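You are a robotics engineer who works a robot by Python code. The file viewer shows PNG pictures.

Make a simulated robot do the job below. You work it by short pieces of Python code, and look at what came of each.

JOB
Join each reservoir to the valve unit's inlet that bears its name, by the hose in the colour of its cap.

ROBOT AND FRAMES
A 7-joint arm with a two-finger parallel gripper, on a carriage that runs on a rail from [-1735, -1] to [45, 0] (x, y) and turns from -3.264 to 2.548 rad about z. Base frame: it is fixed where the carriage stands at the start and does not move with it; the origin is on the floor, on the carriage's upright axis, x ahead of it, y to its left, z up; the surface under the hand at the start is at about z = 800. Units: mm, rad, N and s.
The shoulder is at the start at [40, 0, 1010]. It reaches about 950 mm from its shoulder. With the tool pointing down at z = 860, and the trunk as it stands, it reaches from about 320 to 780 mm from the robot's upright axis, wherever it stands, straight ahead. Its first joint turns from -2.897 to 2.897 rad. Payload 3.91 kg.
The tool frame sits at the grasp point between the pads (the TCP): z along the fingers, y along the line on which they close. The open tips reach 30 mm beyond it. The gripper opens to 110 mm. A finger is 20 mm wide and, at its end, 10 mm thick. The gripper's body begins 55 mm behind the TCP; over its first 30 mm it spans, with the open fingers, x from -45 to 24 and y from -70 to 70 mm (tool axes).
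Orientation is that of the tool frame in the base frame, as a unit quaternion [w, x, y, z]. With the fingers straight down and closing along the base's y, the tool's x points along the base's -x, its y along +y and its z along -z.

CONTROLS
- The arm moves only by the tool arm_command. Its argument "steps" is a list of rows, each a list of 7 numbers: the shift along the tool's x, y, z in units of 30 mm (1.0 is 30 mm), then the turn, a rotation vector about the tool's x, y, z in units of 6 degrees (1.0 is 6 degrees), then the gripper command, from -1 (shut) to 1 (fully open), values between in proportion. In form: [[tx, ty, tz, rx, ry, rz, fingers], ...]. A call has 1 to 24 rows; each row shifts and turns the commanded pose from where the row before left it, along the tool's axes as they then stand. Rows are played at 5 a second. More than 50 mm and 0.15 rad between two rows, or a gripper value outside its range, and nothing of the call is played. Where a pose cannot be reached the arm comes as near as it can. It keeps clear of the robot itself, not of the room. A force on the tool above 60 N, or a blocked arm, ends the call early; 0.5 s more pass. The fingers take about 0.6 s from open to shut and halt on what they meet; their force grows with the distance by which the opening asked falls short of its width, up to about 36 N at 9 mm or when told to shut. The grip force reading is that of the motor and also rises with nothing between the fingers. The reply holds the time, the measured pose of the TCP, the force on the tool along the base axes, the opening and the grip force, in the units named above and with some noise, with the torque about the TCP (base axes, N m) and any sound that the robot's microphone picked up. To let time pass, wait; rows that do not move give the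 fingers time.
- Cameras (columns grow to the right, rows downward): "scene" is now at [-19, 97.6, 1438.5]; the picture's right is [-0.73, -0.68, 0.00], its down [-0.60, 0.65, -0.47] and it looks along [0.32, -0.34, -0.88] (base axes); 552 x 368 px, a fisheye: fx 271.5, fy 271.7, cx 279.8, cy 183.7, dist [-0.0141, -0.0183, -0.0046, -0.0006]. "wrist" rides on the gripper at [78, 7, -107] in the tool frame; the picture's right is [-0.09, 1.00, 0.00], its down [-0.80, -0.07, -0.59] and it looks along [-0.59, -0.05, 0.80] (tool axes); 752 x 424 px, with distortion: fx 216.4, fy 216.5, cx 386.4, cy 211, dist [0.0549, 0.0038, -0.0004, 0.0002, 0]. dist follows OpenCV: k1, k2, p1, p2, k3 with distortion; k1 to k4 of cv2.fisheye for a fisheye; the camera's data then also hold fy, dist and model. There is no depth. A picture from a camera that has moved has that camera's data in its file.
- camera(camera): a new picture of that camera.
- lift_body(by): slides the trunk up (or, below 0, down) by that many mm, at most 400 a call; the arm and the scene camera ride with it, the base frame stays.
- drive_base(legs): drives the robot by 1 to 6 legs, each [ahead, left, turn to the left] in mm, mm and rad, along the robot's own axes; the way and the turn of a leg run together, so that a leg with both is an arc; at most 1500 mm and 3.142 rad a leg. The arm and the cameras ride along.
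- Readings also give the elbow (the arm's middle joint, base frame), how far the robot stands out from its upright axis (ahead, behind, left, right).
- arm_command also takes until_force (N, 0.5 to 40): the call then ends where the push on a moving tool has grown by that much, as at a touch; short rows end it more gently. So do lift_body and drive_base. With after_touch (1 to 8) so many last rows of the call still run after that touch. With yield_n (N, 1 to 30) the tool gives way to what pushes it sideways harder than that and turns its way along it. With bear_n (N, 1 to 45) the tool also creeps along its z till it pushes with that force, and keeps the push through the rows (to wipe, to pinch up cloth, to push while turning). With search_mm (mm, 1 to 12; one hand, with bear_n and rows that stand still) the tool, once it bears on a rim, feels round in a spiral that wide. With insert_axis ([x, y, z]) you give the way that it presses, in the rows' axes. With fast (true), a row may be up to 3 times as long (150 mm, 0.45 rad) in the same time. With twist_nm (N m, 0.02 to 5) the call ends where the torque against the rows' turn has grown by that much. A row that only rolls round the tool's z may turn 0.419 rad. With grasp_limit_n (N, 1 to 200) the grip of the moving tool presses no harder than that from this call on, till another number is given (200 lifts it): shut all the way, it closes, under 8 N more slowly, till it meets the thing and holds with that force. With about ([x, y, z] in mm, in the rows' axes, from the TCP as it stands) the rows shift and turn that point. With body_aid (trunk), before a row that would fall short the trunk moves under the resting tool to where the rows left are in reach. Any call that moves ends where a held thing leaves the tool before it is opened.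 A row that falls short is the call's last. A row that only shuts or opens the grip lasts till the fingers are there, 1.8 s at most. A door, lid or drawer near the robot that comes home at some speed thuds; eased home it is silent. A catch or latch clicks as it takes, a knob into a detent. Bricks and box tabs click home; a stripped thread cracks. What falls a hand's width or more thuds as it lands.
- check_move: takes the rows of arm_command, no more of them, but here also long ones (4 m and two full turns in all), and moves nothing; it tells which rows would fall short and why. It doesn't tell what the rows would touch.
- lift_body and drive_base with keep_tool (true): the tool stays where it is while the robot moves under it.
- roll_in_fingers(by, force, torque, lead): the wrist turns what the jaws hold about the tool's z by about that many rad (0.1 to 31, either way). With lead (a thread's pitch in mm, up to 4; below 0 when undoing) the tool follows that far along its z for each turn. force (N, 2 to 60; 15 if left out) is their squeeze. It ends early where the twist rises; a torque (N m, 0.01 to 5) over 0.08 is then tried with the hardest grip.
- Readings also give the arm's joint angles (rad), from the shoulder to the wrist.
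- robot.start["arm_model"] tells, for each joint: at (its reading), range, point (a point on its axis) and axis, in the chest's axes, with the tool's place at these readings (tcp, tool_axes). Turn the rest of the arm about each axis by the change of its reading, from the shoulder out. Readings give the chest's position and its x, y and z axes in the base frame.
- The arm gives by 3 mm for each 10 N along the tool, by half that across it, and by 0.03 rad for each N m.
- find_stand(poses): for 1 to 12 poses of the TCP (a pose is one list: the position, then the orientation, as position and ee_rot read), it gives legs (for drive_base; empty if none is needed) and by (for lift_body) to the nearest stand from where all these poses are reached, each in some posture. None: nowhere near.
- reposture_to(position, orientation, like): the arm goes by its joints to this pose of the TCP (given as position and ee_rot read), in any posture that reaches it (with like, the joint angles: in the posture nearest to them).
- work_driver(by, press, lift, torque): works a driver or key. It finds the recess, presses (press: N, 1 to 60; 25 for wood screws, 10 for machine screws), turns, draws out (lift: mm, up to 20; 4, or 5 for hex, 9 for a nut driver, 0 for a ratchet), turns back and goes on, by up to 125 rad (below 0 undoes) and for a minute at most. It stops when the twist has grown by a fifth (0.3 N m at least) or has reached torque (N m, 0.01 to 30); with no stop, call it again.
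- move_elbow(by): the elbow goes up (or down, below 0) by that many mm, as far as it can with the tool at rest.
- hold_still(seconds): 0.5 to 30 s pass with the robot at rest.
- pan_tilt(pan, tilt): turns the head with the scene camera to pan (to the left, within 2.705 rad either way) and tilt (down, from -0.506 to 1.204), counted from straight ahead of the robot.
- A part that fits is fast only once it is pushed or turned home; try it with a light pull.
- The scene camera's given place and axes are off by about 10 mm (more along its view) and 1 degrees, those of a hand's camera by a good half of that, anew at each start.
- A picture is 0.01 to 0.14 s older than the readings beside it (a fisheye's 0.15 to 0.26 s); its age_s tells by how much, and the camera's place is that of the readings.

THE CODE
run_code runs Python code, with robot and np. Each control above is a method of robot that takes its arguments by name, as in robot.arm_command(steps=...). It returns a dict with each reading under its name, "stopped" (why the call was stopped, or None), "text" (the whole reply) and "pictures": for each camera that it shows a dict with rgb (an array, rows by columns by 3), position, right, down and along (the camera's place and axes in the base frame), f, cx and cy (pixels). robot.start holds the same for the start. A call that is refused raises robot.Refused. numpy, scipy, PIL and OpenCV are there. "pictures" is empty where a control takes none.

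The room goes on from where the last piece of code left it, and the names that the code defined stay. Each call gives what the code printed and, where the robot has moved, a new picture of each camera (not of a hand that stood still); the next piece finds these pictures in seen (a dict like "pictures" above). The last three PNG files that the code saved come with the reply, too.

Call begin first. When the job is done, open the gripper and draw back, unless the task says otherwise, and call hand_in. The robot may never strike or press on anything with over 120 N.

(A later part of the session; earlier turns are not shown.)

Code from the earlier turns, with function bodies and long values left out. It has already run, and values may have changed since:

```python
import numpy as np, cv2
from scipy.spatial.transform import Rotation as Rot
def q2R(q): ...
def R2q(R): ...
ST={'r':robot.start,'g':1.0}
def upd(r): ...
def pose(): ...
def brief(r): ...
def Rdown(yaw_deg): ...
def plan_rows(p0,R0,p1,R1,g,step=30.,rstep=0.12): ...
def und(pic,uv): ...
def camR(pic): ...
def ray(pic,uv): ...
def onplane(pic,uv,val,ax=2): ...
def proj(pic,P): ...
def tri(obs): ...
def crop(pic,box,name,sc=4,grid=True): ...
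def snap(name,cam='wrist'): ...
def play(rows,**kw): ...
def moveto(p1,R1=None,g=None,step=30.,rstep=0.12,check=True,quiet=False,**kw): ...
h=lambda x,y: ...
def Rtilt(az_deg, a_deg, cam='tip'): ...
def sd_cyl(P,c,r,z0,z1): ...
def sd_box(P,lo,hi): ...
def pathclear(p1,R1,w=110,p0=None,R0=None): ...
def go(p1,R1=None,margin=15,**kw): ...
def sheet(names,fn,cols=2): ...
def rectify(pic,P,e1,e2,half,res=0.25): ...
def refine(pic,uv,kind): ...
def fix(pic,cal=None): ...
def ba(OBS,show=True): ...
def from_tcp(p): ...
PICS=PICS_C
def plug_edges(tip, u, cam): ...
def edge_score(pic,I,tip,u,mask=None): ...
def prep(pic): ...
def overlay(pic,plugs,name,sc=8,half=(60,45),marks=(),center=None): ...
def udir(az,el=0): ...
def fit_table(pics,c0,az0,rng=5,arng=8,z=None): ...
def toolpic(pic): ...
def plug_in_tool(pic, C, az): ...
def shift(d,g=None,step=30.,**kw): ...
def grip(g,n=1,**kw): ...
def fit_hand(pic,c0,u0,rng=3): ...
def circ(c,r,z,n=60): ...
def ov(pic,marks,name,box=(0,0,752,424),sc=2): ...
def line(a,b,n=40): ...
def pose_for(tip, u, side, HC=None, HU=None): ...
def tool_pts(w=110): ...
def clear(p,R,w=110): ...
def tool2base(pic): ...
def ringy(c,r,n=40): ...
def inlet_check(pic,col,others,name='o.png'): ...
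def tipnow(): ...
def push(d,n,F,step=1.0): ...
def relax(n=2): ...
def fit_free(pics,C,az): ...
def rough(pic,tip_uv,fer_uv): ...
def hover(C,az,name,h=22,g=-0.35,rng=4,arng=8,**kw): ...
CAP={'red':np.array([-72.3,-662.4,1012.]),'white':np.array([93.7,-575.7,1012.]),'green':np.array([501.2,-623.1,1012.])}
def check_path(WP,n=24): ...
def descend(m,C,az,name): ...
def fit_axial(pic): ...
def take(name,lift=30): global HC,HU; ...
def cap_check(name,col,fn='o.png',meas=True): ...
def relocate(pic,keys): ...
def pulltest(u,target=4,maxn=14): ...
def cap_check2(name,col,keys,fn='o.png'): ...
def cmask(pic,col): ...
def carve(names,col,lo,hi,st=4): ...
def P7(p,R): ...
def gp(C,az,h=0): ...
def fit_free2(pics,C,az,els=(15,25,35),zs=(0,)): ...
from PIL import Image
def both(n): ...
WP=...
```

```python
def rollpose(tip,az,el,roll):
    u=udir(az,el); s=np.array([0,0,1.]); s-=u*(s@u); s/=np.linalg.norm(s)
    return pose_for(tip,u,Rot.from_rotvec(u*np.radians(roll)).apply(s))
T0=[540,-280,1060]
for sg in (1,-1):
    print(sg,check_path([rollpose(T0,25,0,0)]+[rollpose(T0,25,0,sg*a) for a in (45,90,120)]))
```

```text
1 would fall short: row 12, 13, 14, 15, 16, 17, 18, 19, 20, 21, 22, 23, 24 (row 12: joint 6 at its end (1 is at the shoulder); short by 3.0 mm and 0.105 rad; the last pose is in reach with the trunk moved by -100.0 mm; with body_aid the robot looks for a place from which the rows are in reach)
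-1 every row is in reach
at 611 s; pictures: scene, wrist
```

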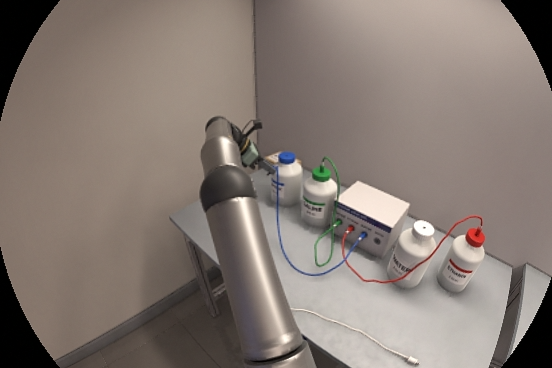

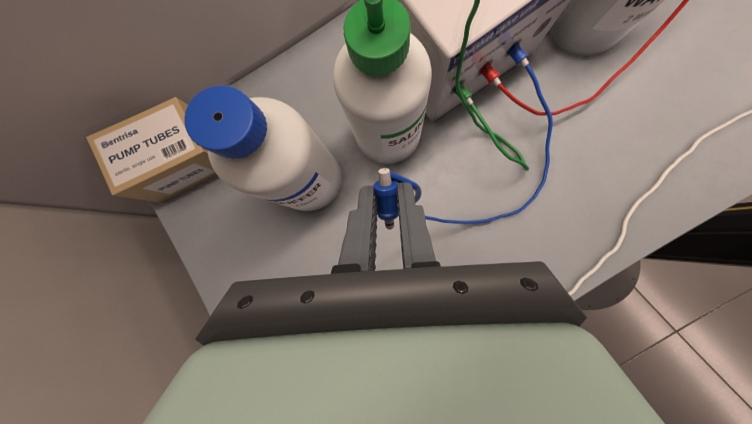

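```python
names=[]
go(*rollpose(T0,25,0,0),step=15,rstep=0.06,quiet=True)
for a in (0,38,0,-45,-90):
    try:
        if names: go(*rollpose(T0,25,0,a),step=15,rstep=0.06,quiet=True)
    except RuntimeError as e:
        print(e); continue
    r=upd(robot.hold_still(seconds=0.8)); print(a,r['mean force'],r['ft_torque'],r['joint angles'] if 'joint angles' in r else '')
    n='roll%d_%d'%(len(names),a); snap(n); names.append(n)
ims=[np.array(Image.fromarray(PICS[n]['rgb']).crop((280,40,500,260)).resize((550,550),Image.BICUBIC)) for n in names]
while len(ims)<6: ims.append(np.zeros_like(ims[0]))
Image.fromarray(np.vstack([np.hstack(ims[:3]),np.hstack(ims[3:6])])).save('o.png')
```

```text
0 [-0.03, -0.16, -0.33] [0.01, 0.01, 0.0] [0.529, 0.356, -0.08, 1.491, 0.033, 1.295, -1.047]
38 [0.24, 0.23, 0.04] [-0.02, -0.01, 0.0] [0.752, 0.756, 0.106, 0.97, 0.244, 2.012, -1.052]
0 [0.04, 0.0, -0.23] [0.02, 0.0, -0.01] [0.623, 0.349, 0.047, 1.494, -0.014, 1.295, -1.018]
-45 [0.13, -0.13, -0.08] [0.0, -0.06, -0.01] [0.33, 0.086, -0.047, 2.051, -0.983, 0.62, -0.096]
-90 [0.05, 0.05, -0.15] [0.01, -0.01, -0.01] [0.185, 0.29, -0.058, 2.356, -2.18, 1.253, 1.176]
at 630 s; pictures: scene, wrist, o.png
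```

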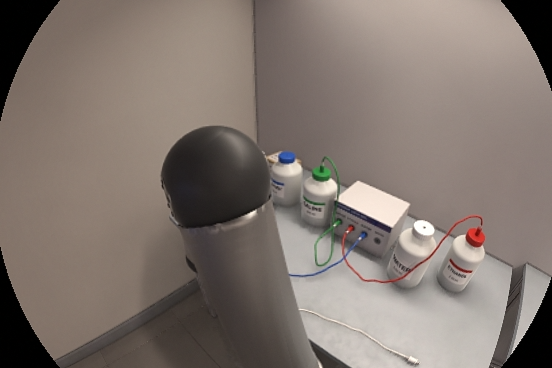

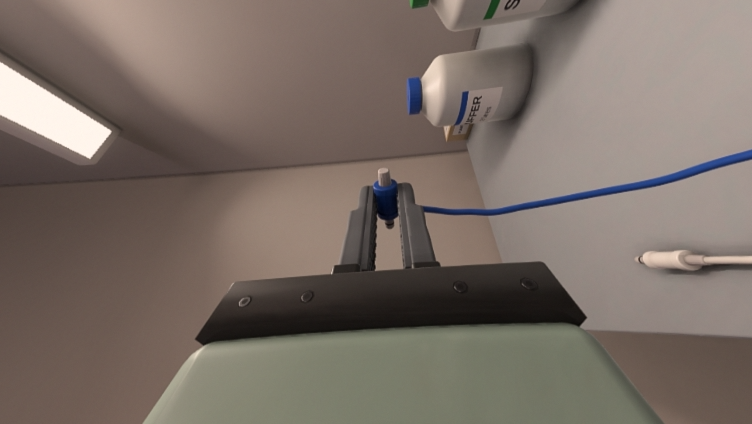

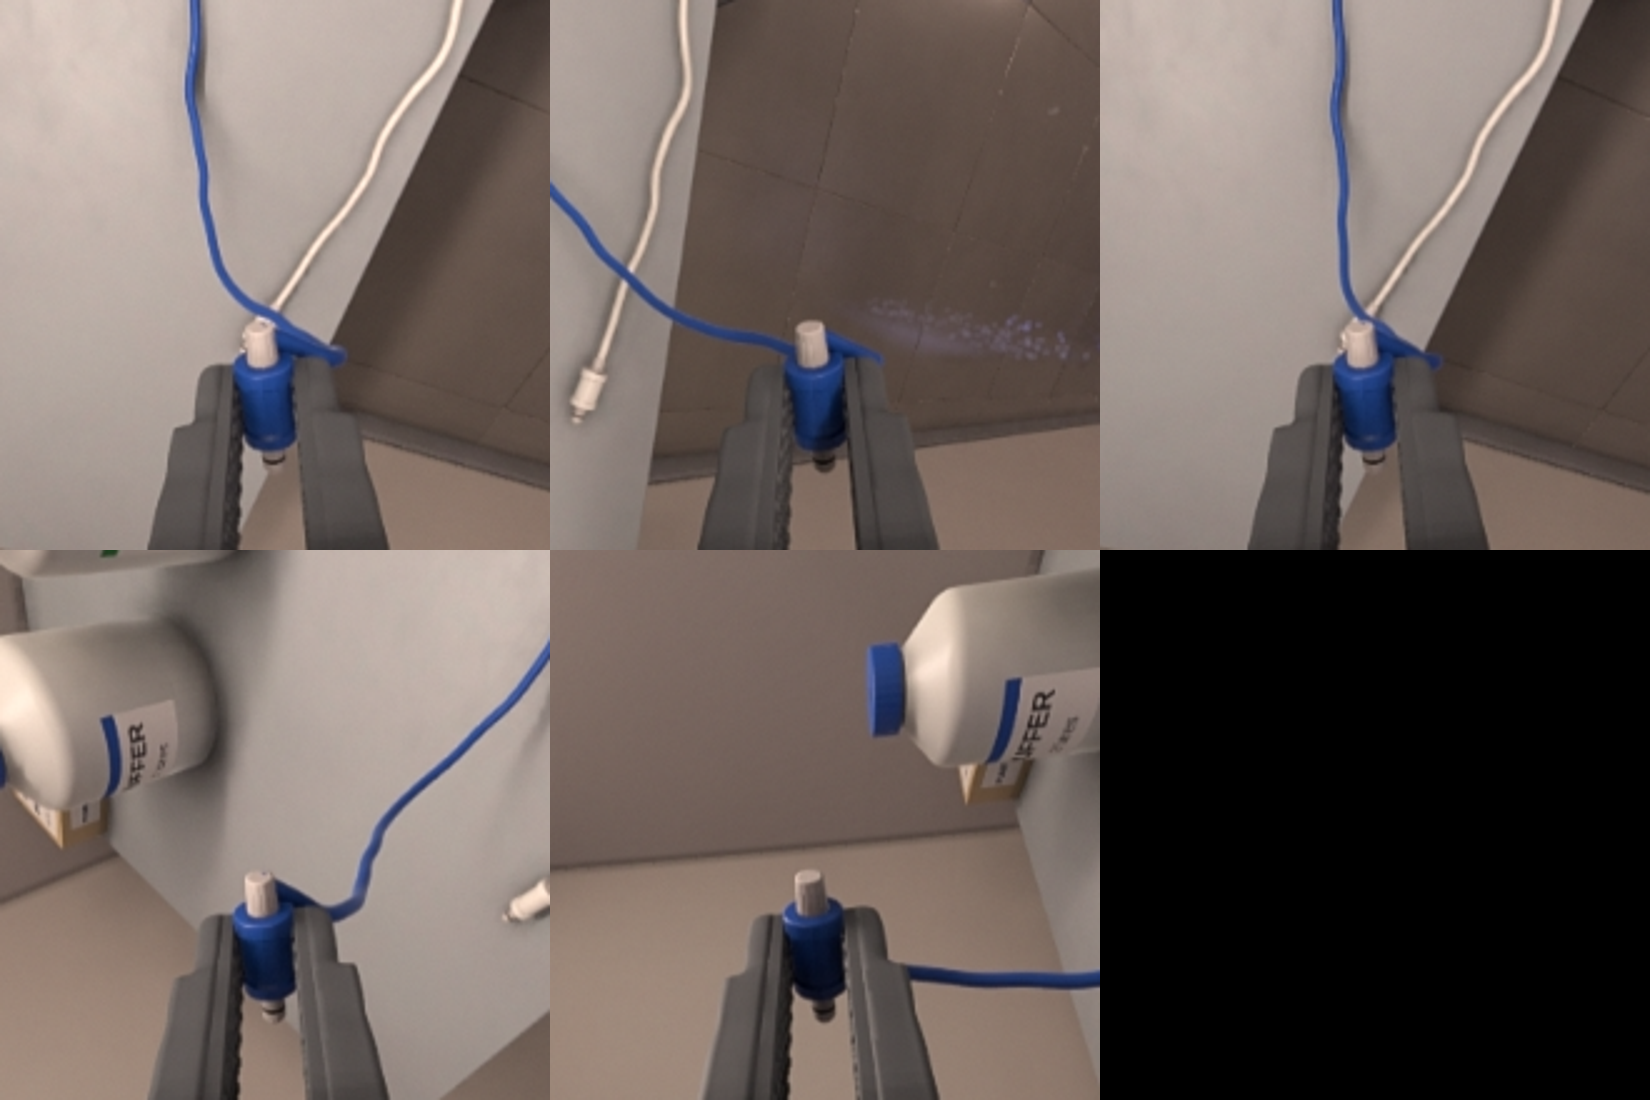

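```python
go(*rollpose(T0,25,0,-45),step=15,rstep=0.06,quiet=True)
go(*rollpose(T0,25,0,0),step=15,rstep=0.06)
for T1,az in (([620,-200,1040],-60),([620,-220,1080],-75),([600,-200,1080],-45)):
    print(T1,az,check_path([rollpose(T1,az,0,0)]+[rollpose(T1,az,0,a) for a in (45,90,120,145)]))
```

```text
clearance (244.1, 'table', 'finger', np.float64(0.0))
t 636.6 pos [515.6, -291.8, 1085.0] q [-0.002, -0.216, 0.976, 0.0] F [-0.1, 0.2, -0.1] T [-0.03, 0.02, 0.0] w 14.9 gf 35.7 stop None
  j [0.595, 0.353, 0.012, 1.487, -0.009, 1.306, -1.018] elbow [218.6, -97.0, 1350.0]
   joints allow a turn about the tool's z of : [4.887, -2.094]
  err [ 0.1 -0.7  0.1] [-0.1   0.33 -0.04]
[620, -200, 1040] -60 every row is in reach
[620, -220, 1080] -75 every row is in reach
[600, -200, 1080] -45 every row is in reach
at 637 s; pictures: scene, wrist
```

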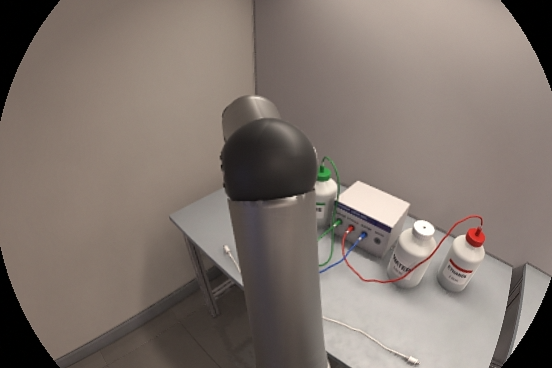

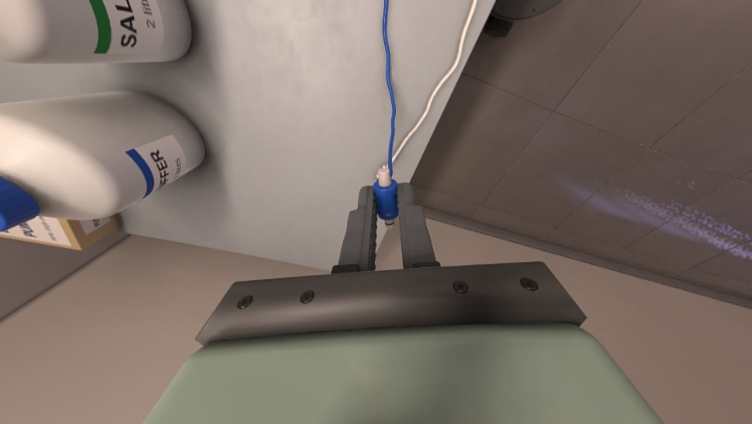

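```python
snap('k1'); crop(PICS['k1'],(330,110,450,240),'o.png',8)
```

```text
at 637 s; pictures: o.png
```

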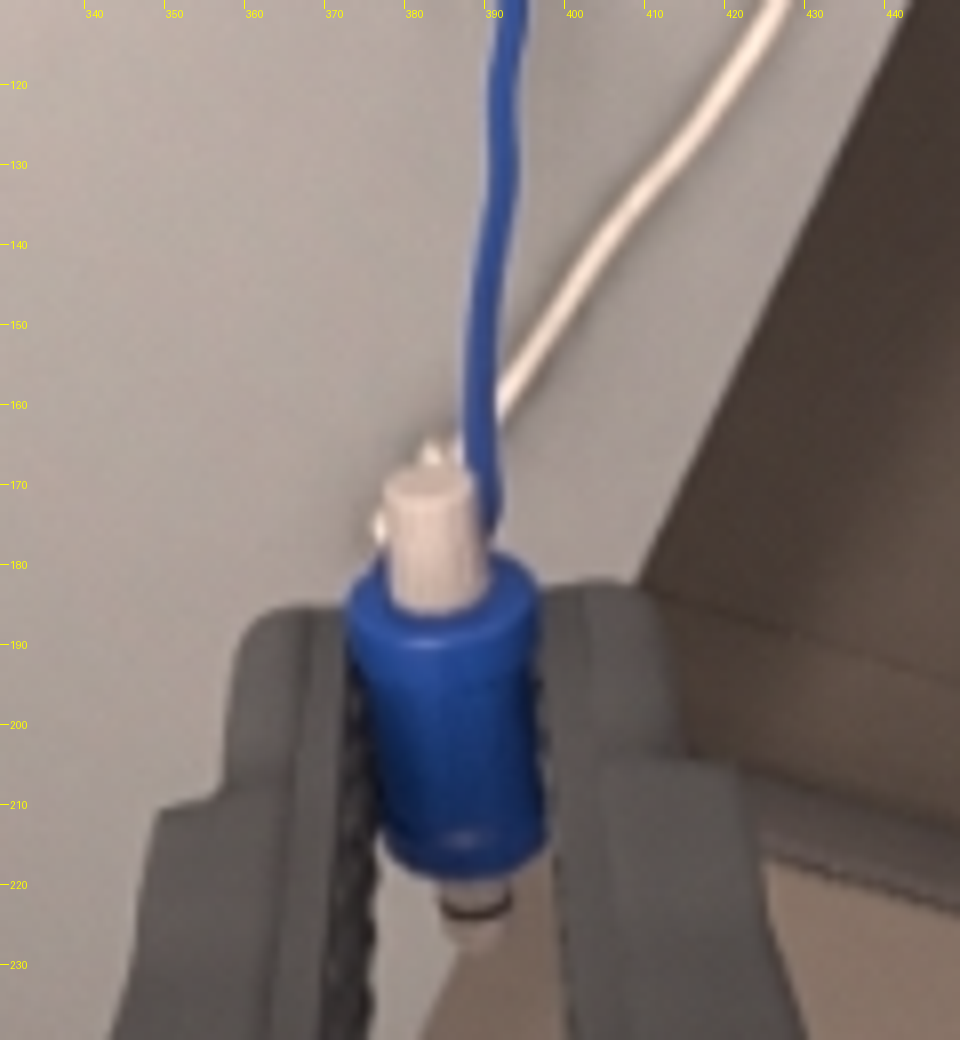

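```python
def foldsheet(names,fn='o.png'):
    ims=[np.array(Image.fromarray(PICS[n]['rgb']).crop((280,60,500,280)).resize((550,550),Image.BICUBIC)) for n in names]
    while len(ims)%3: ims.append(np.zeros_like(ims[0]))
    Image.fromarray(np.vstack([np.hstack(ims[i:i+3]) for i in range(0,len(ims),3)])).save(fn)
T1=[620,-220,1070]; names=[]
for a in (0,30,60,90,120,145):
    r=go(*rollpose(T1,-60,0,a),step=15,rstep=0.06,quiet=True,until_force=6) if False else go(*rollpose(T1,-60,0,a),step=15,rstep=0.06,quiet=True)
    r=upd(robot.hold_still(seconds=0.8)); print(a,r['mean force'],r['ft_torque'],r['joint angles'],r['elbow'])
    n='rollb%d'%a; snap(n); names.append(n)
    if np.linalg.norm(r['mean force'])>2.5: break
foldsheet(names)
```

```text
0 [-0.12, 0.17, 0.05] [-0.03, 0.02, -0.01] [0.23, 0.463, -0.187, 1.304, 0.084, 1.389, 0.627] [273.3, -55.0, 1332.5]
30 [-0.2, 0.02, -0.27] [-0.01, 0.01, 0.0] [0.461, 0.291, -0.091, 1.637, 0.578, 1.016, 0.246] [205.5, -69.5, 1359.8]
60 [0.08, 0.03, 0.11] [-0.02, 0.0, 0.0] [0.707, 0.288, 0.016, 1.892, 1.279, 1.004, -0.426] [188.5, -92.8, 1361.4]
90 [-0.22, 0.06, -0.45] [0.0, 0.01, -0.01] [0.876, 0.466, 0.14, 2.021, 1.77, 1.344, -0.949] [214.2, -155.5, 1330.8]
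120 [0.28, 0.06, -0.28] [-0.02, -0.01, -0.01] [0.927, 0.745, 0.281, 1.998, 1.983, 1.77, -1.227] [257.1, -222.1, 1264.3]
Traceback (most recent call last):
  File "code108", line 7, in <module>
    r=go(*rollpose(T1,-60,0,a),step=15,rstep=0.06,quiet=True,until_force=6) if False else go(*rollpose(T1,-60,0,a),step=15,rstep=0.06,quiet=True)
                                                                                          ~~^^^^^^^^^^^^^^^^^^^^^^^^^^^^^^^^^^^^^^^^^^^^^^^^^^^^^
  File "code6", line 41, in go
    if c[0]<margin: raise RuntimeError('clearance %s'%(c,))
                    ^^^^^^^^^^^^^^^^^^^^^^^^^^^^^^^^^^^^^^^
RuntimeError: clearance (13.1, 'table', 'wrist', np.float64(1.0))
at 655 s; pictures: scene, wrist
```

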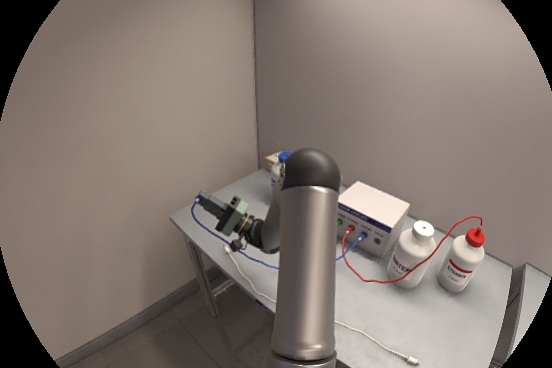

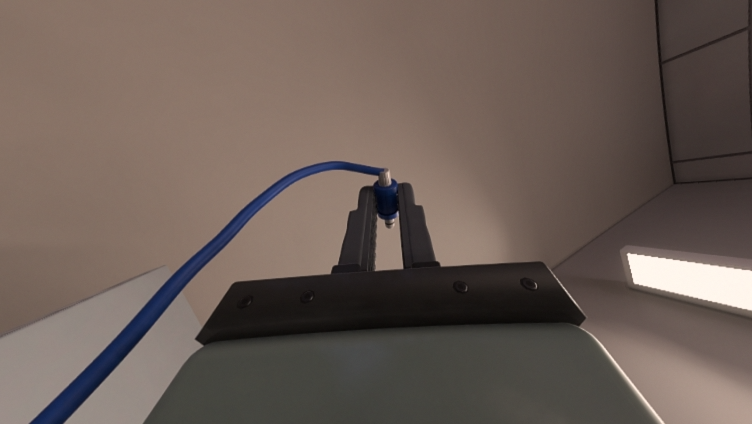

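```python
foldsheet(names); both('k2')
```

```text
at 655 s; pictures: o.png, w.png, s.png
```

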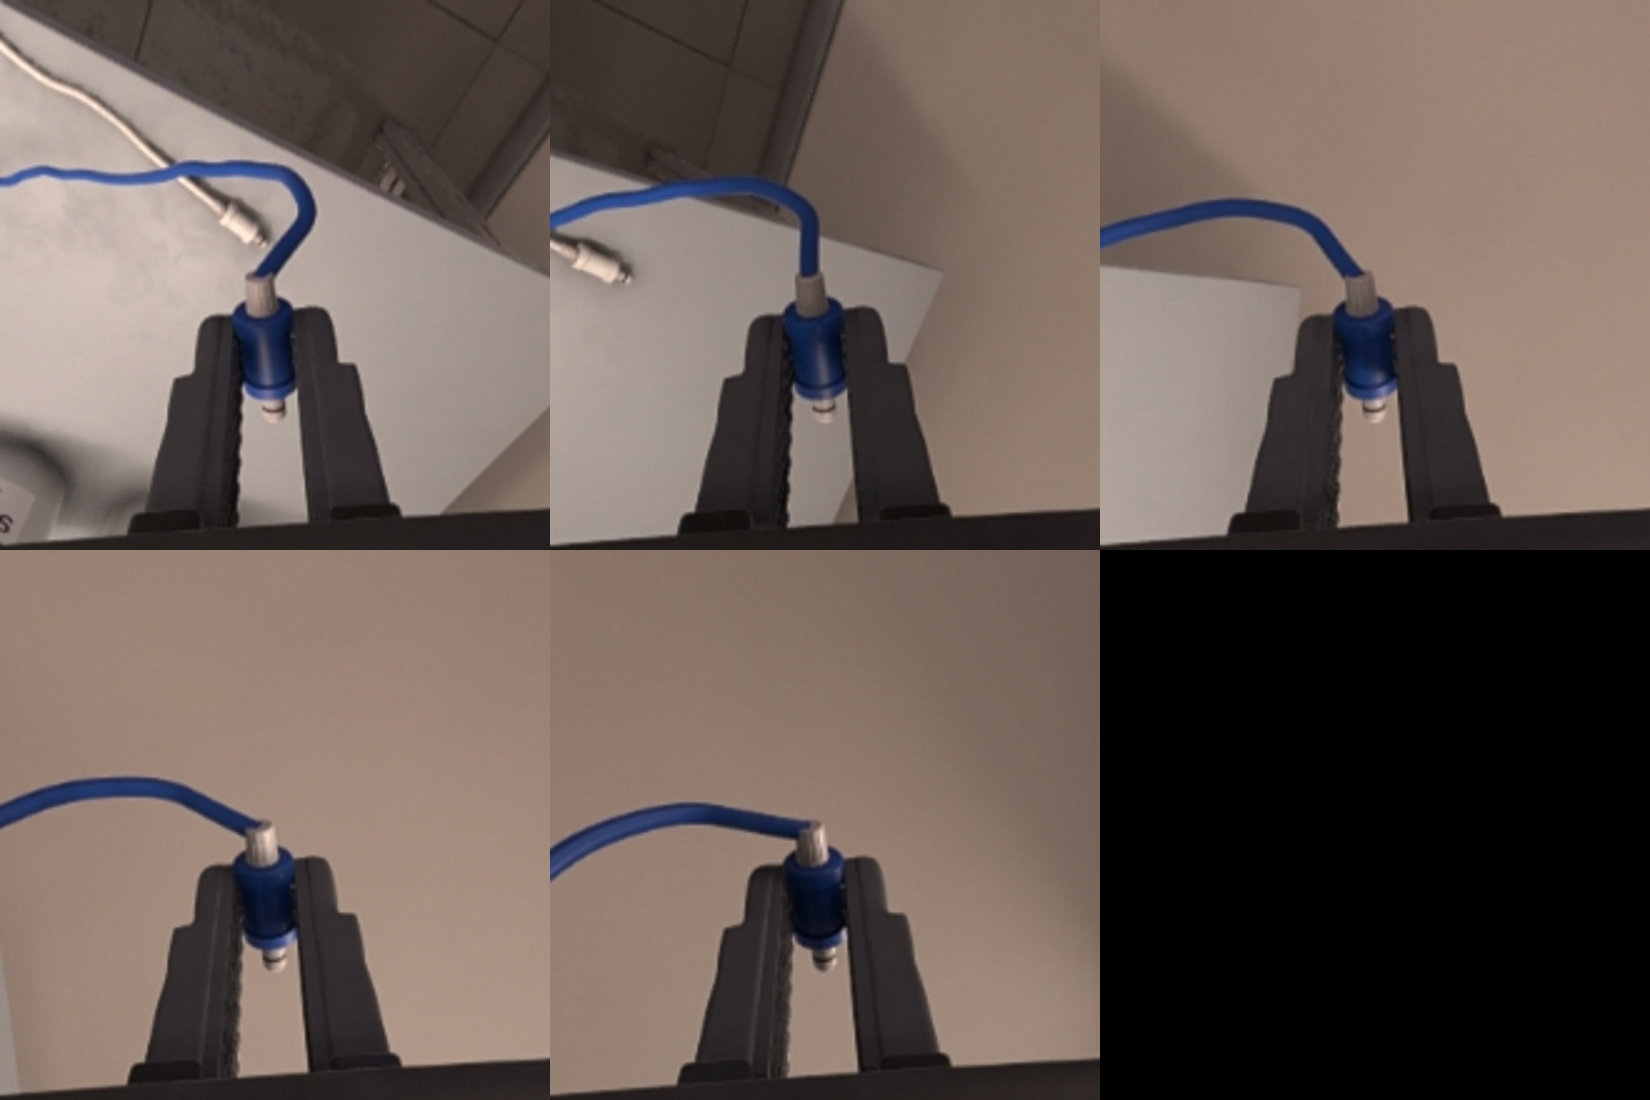

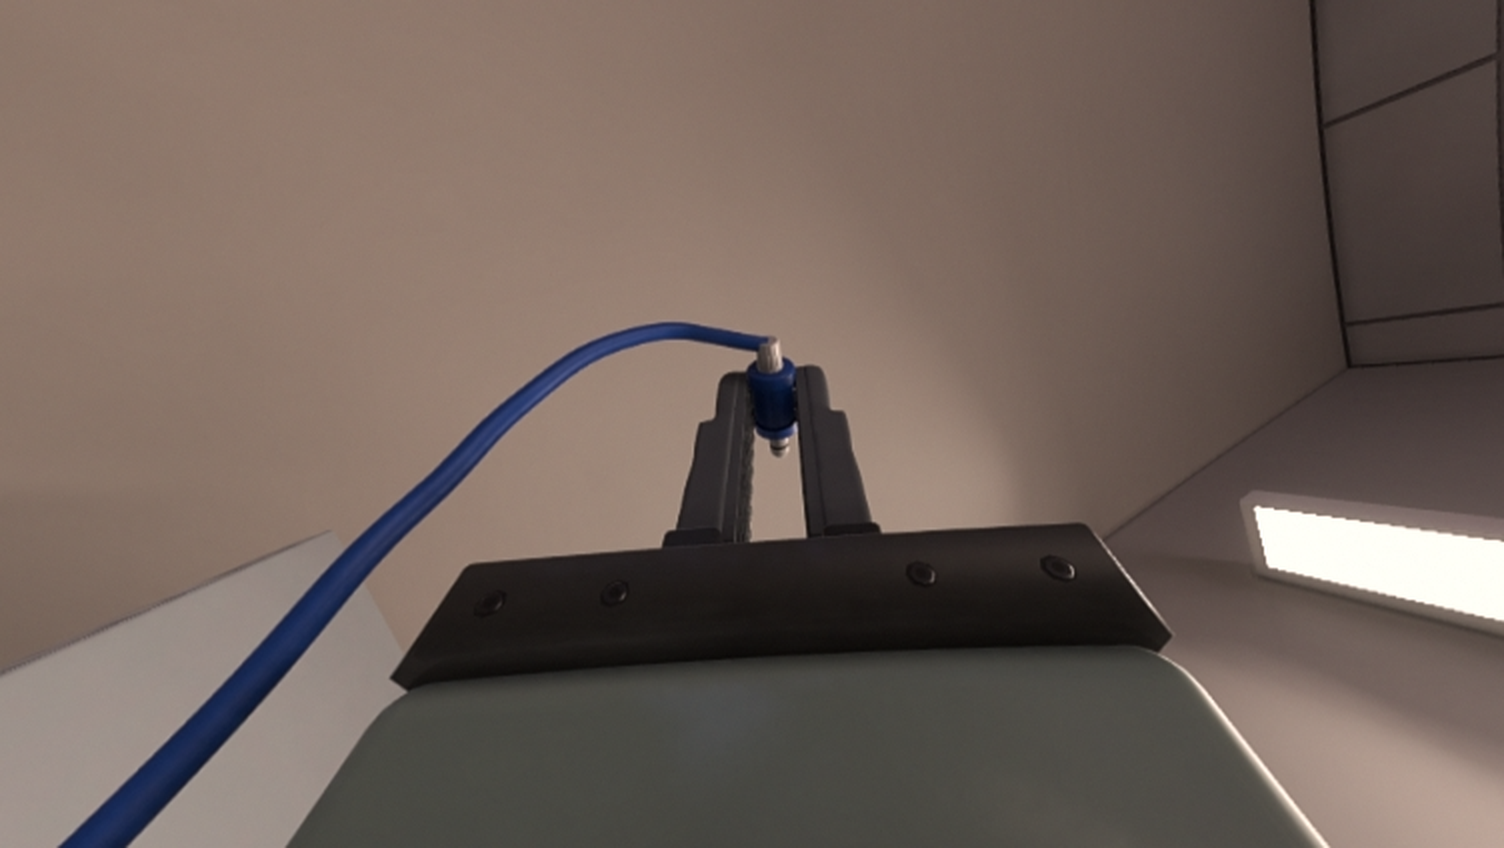

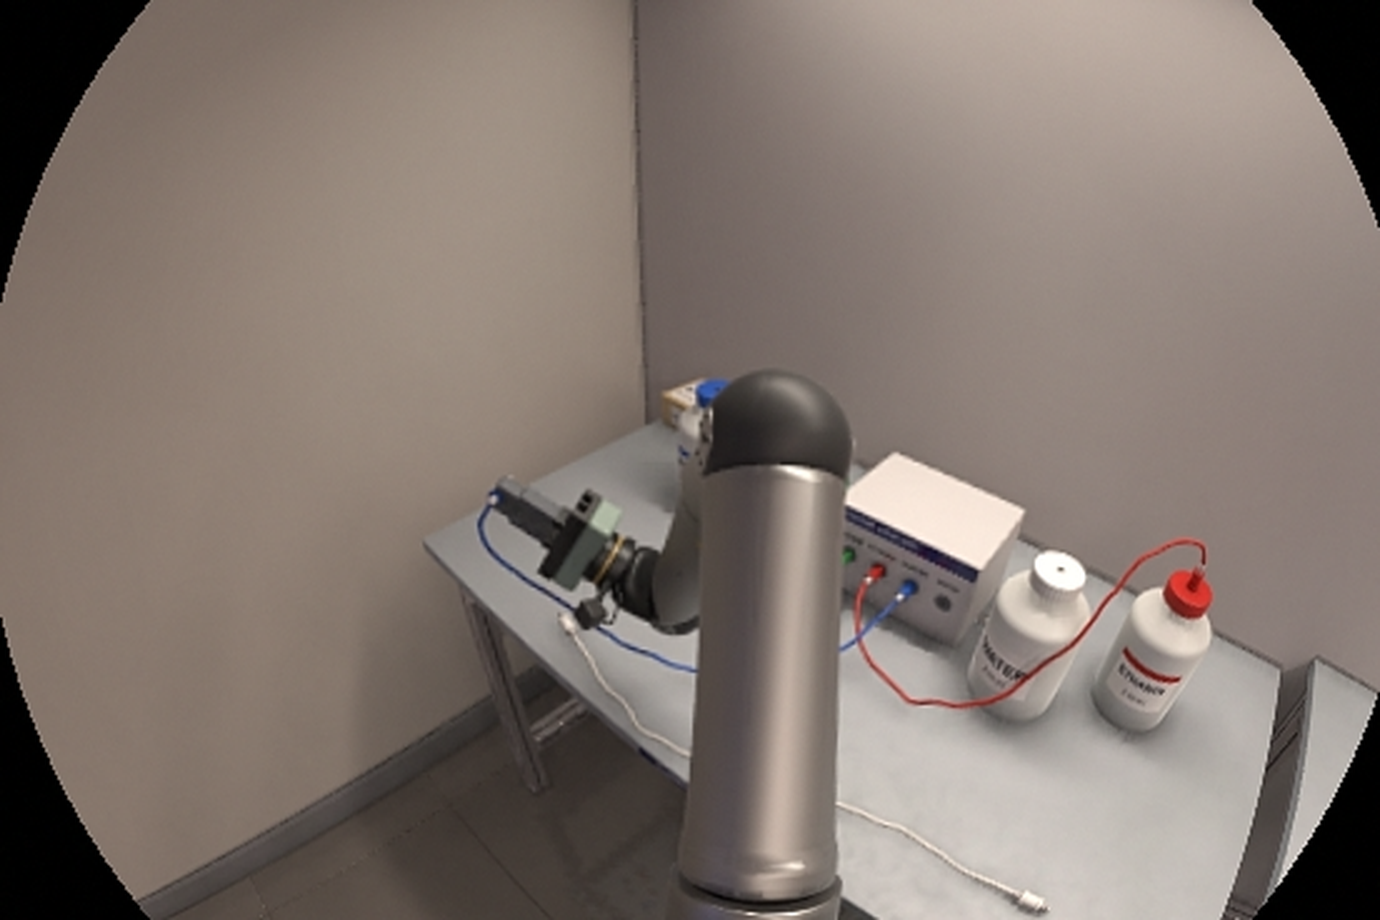

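```python
for a in (90,60,30,0):
    go(*rollpose(T1,-60,0,a),step=15,rstep=0.07,quiet=True)
go(*rollpose([580,-340,1050],-10,0,0),step=15,rstep=0.06,quiet=True)
print(check_path(WP))
for w in WP[:3]:
    go(*w,step=15,rstep=0.06)
both('b2')
```

```text
every row is in reach
clearance (153.6, 'green', 'finger', np.float64(1.0))
t 669.8 pos [604.6, -430.1, 1059.9] q [-0.127, -0.257, 0.958, -0.034] F [-0.5, -0.4, -1.1] T [0.01, 0.04, -0.01] w 14.9 gf 35.6 stop None
  j [0.609, 1.047, -0.021, 0.367, -0.229, 1.829, -1.194] elbow [366.3, -202.8, 1164.3]
   joints allow a turn about the tool's z of : [4.189, -1.745]
  err [ 1.6 -0.6 -1.1] [-0.1   0.19  0.03]
clearance (138.3, 'blue', 'finger', np.float64(1.0))
t 672.8 pos [597.3, -450.1, 1067.5] q [-0.329, -0.464, 0.799, -0.194] F [-0.4, 0.0, 0.3] T [0.03, -0.03, 0.01] w 14.9 gf 36.3 stop None
  j [0.419, 0.855, -0.194, 0.878, -0.646, 1.424, -1.497] elbow [361.2, -134.3, 1227.3]
   joints allow a turn about the tool's z of : [4.887, -1.571]
  err [-1.8  0.9  0.9] [-0.16 -0.22  0.4 ]
clearance (86.2, 'blue', 'finger', np.float64(1.0))
t 676.1 pos [629.6, -511.3, 1080.0] q [0.434, 0.564, -0.521, 0.471] F [-0.8, 1.0, -0.5] T [0.0, -0.02, 0.02] w 14.9 gf 35.9 stop None
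  j [0.222, 0.794, -0.504, 1.351, -1.452, 0.728, -1.051] elbow [363.3, -81.3, 1251.5]
   joints allow a turn about the tool's z of : [5.585, -1.92]
  err [ 1.6 -1.1 -0.8] [ 0.22 -0.05 -0.4 ]
at 676 s; pictures: scene, wrist, w.png, s.png
```

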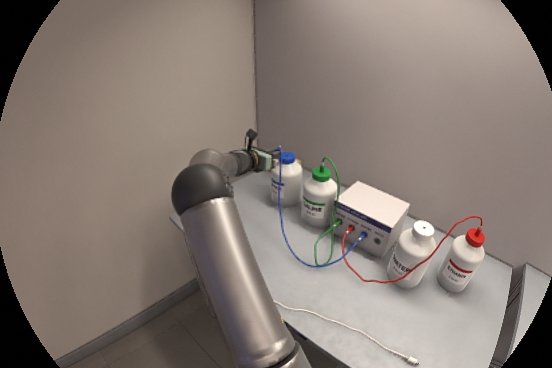

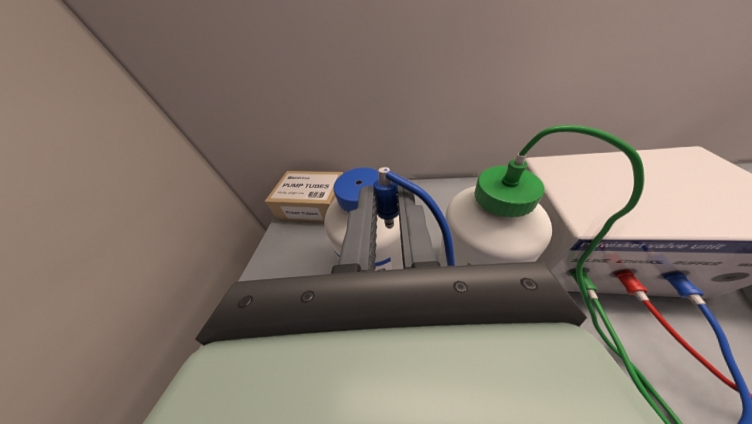

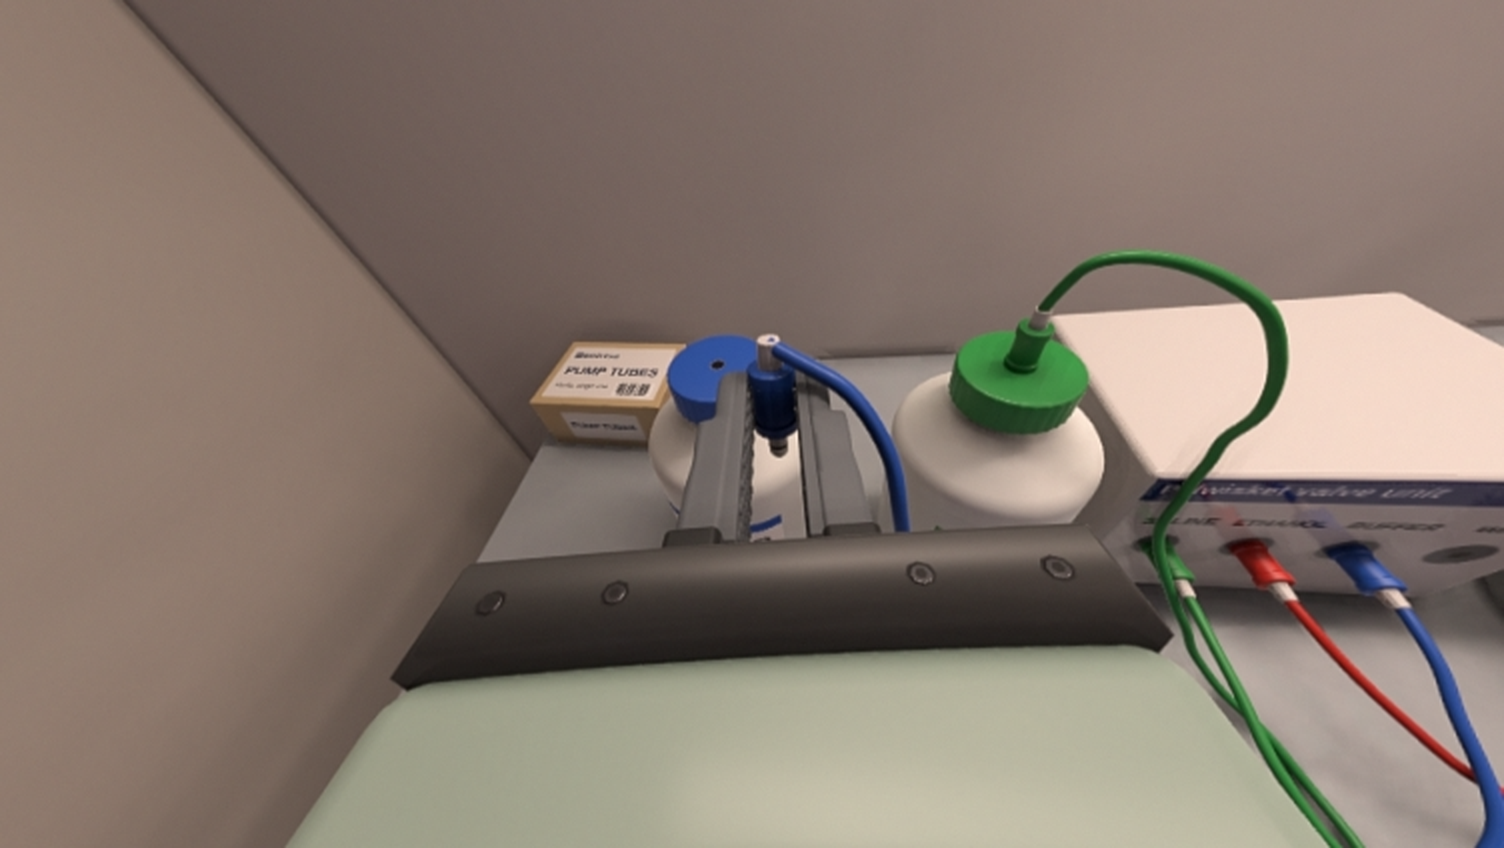

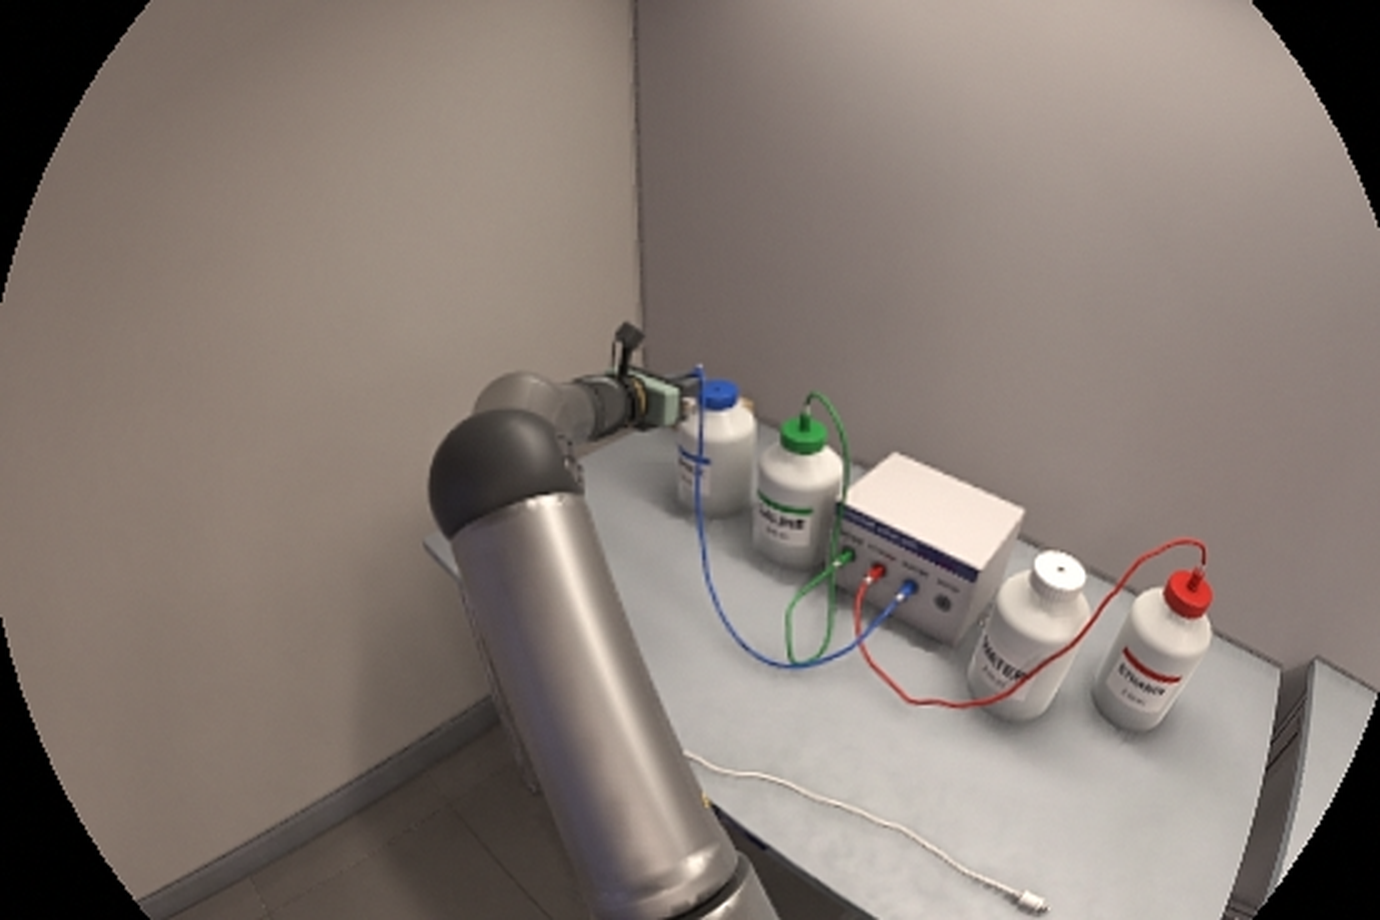

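```python
PHI=100
go(*pose_for(CAP['blue']+[0,0,30],[0,0,-1],udir(PHI)),step=10,rstep=0.05)
e=cap_check('bc1','blue')
f=PICS['bc1']; print(fit_axial(f)); both('b3')
```

```text
clearance (46.3, 'blue', 'finger', np.float64(1.0))
t 678.9 pos [673.1, -607.0, 1068.3] q [0.454, 0.544, -0.452, 0.543] F [-0.6, 0.7, -2.1] T [0.0, -0.04, -0.07] w 14.9 gf 35.8 stop None
  j [0.377, 1.073, -0.574, 0.974, -1.585, 0.611, -0.934] elbow [396.0, -150.4, 1164.8]
   joints allow a turn about the tool's z of : [3.84, -1.92]
  err [ 0.4  0.5 -0.5] [-0.18  0.15  0.38]
socket [ 677.5 -632.6 1012. ] r 4.0
tip - socket [-1.7  2.5 30.1] axis [-0.001 -0.003 -1.   ]
axial -1.6 5.01
[ 0.64691742 -0.3        23.59128679]
at 679 s; pictures: scene, wrist, o.png, w.png, s.png
```

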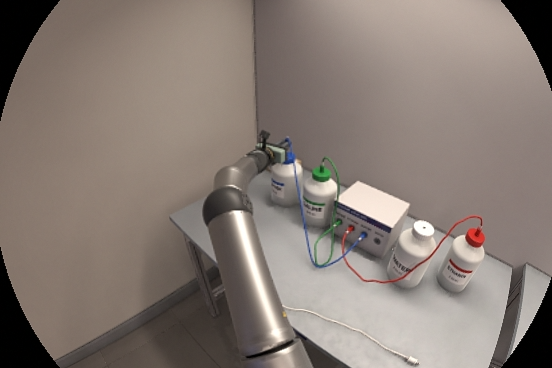

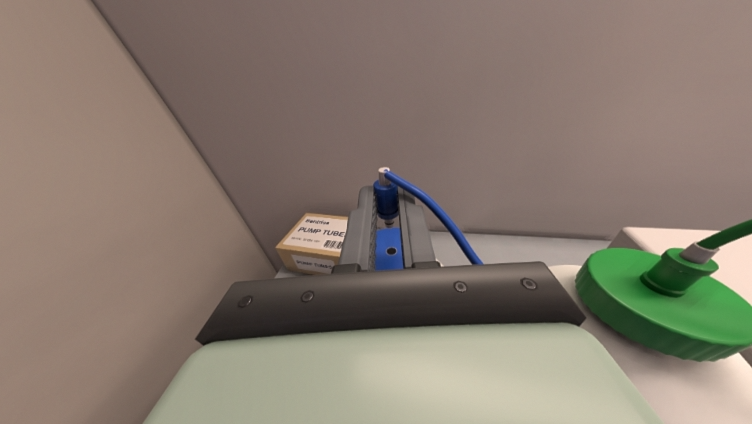

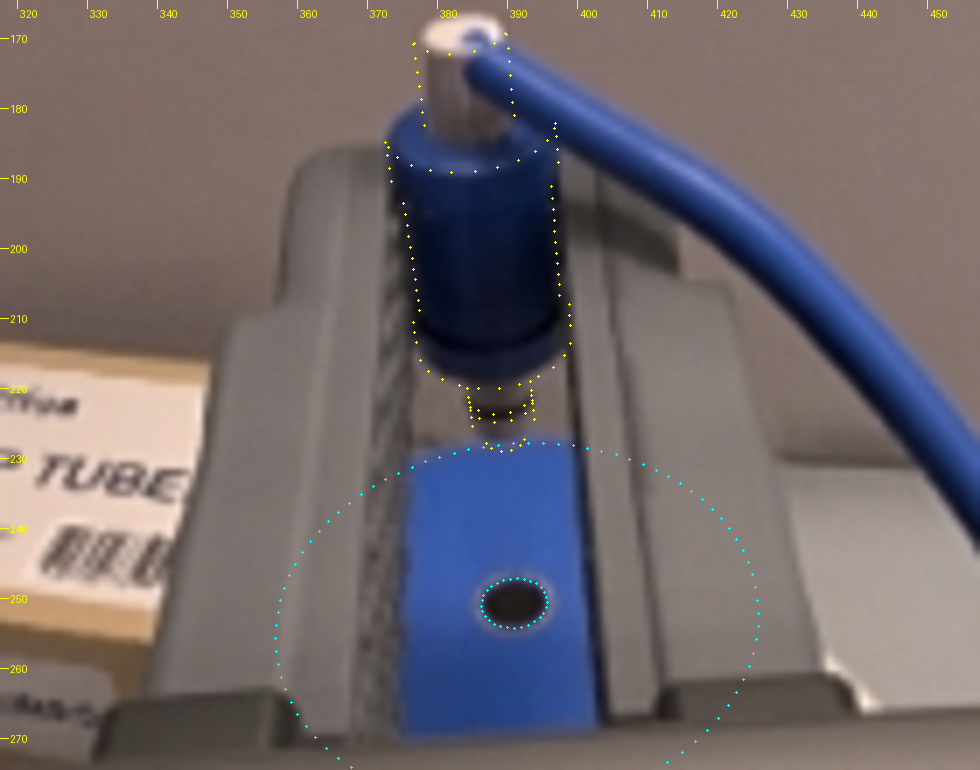

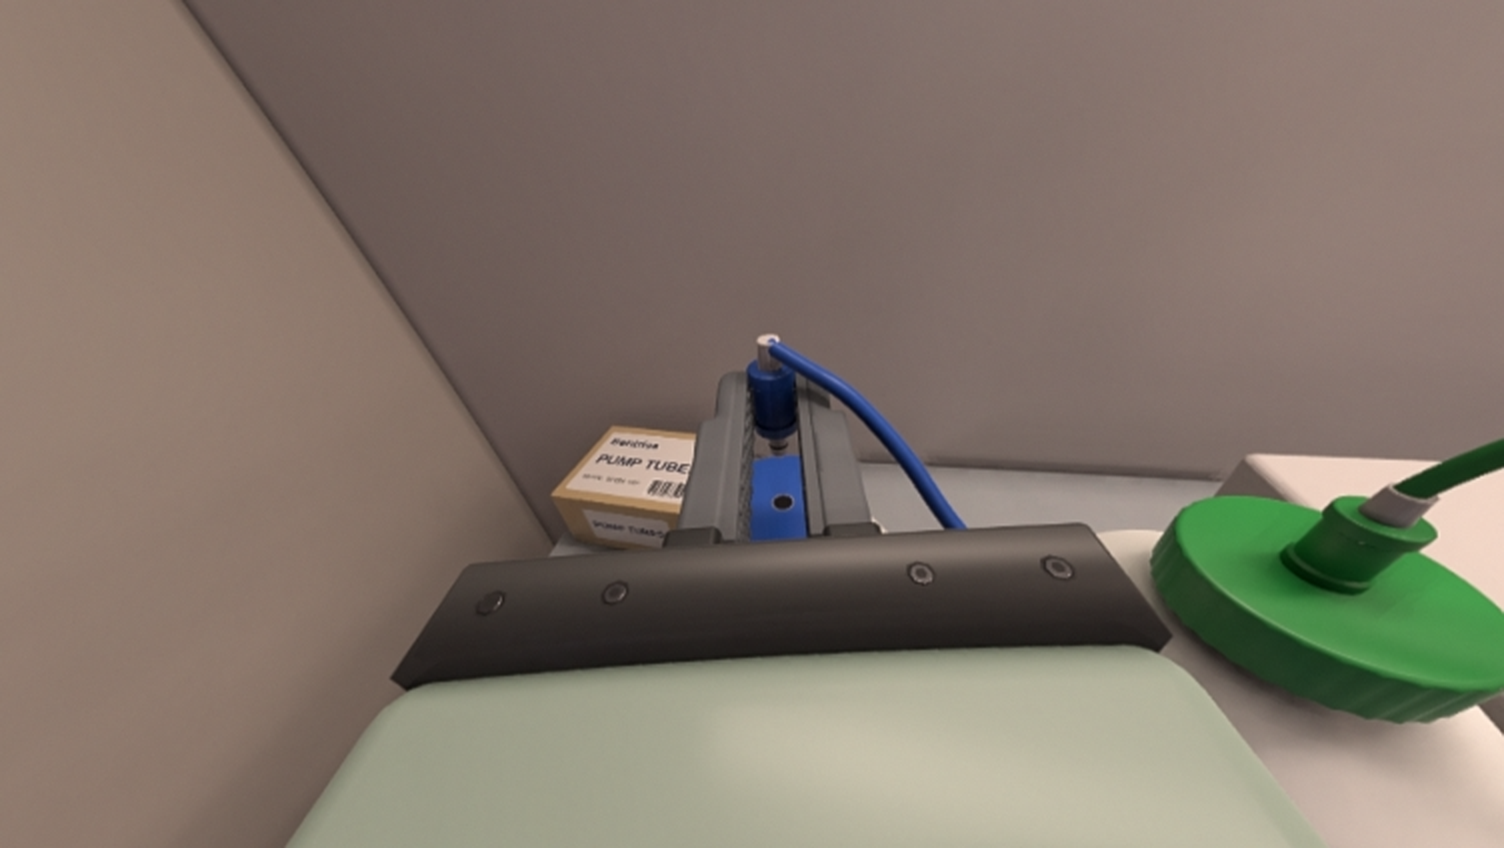

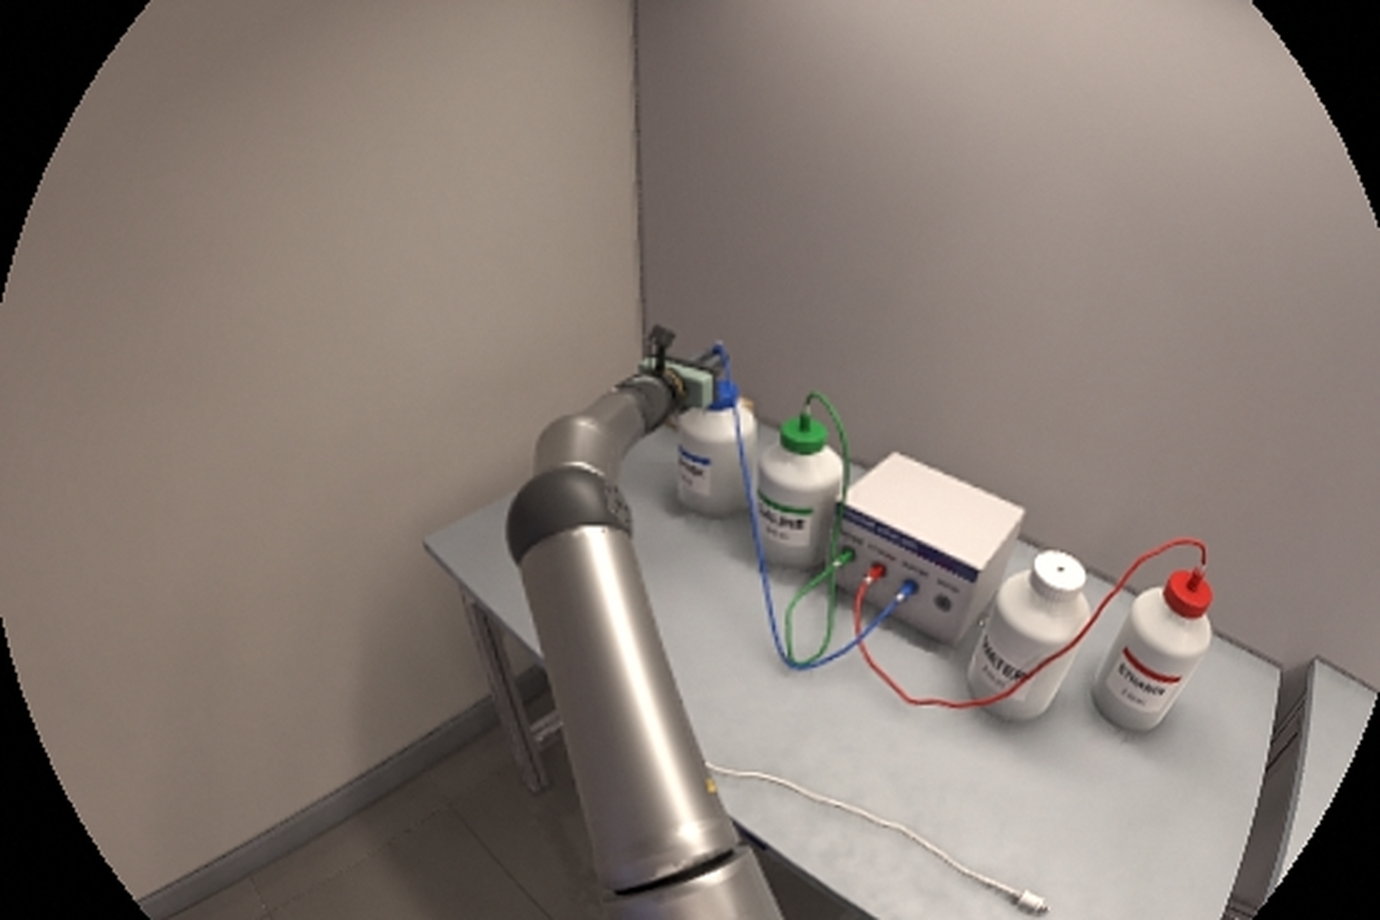

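```python
r=upd(robot.hold_still(seconds=1.0)); print(r['mean force'])
shift([-e[0],-e[1],8-e[2]],step=5)
e=cap_check('bc2','blue')
r=upd(robot.hold_still(seconds=1.0)); print(r['mean force'])
```

```text
[-0.94, 0.49, -1.16]
socket [ 677.2 -632.8 1012. ] r 3.9
tip - socket [-0.1  0.8  8.8] axis [-0.002 -0.003 -1.   ]
[-0.46, 0.35, -0.16]
at 682 s; pictures: scene, wrist, o.png
```

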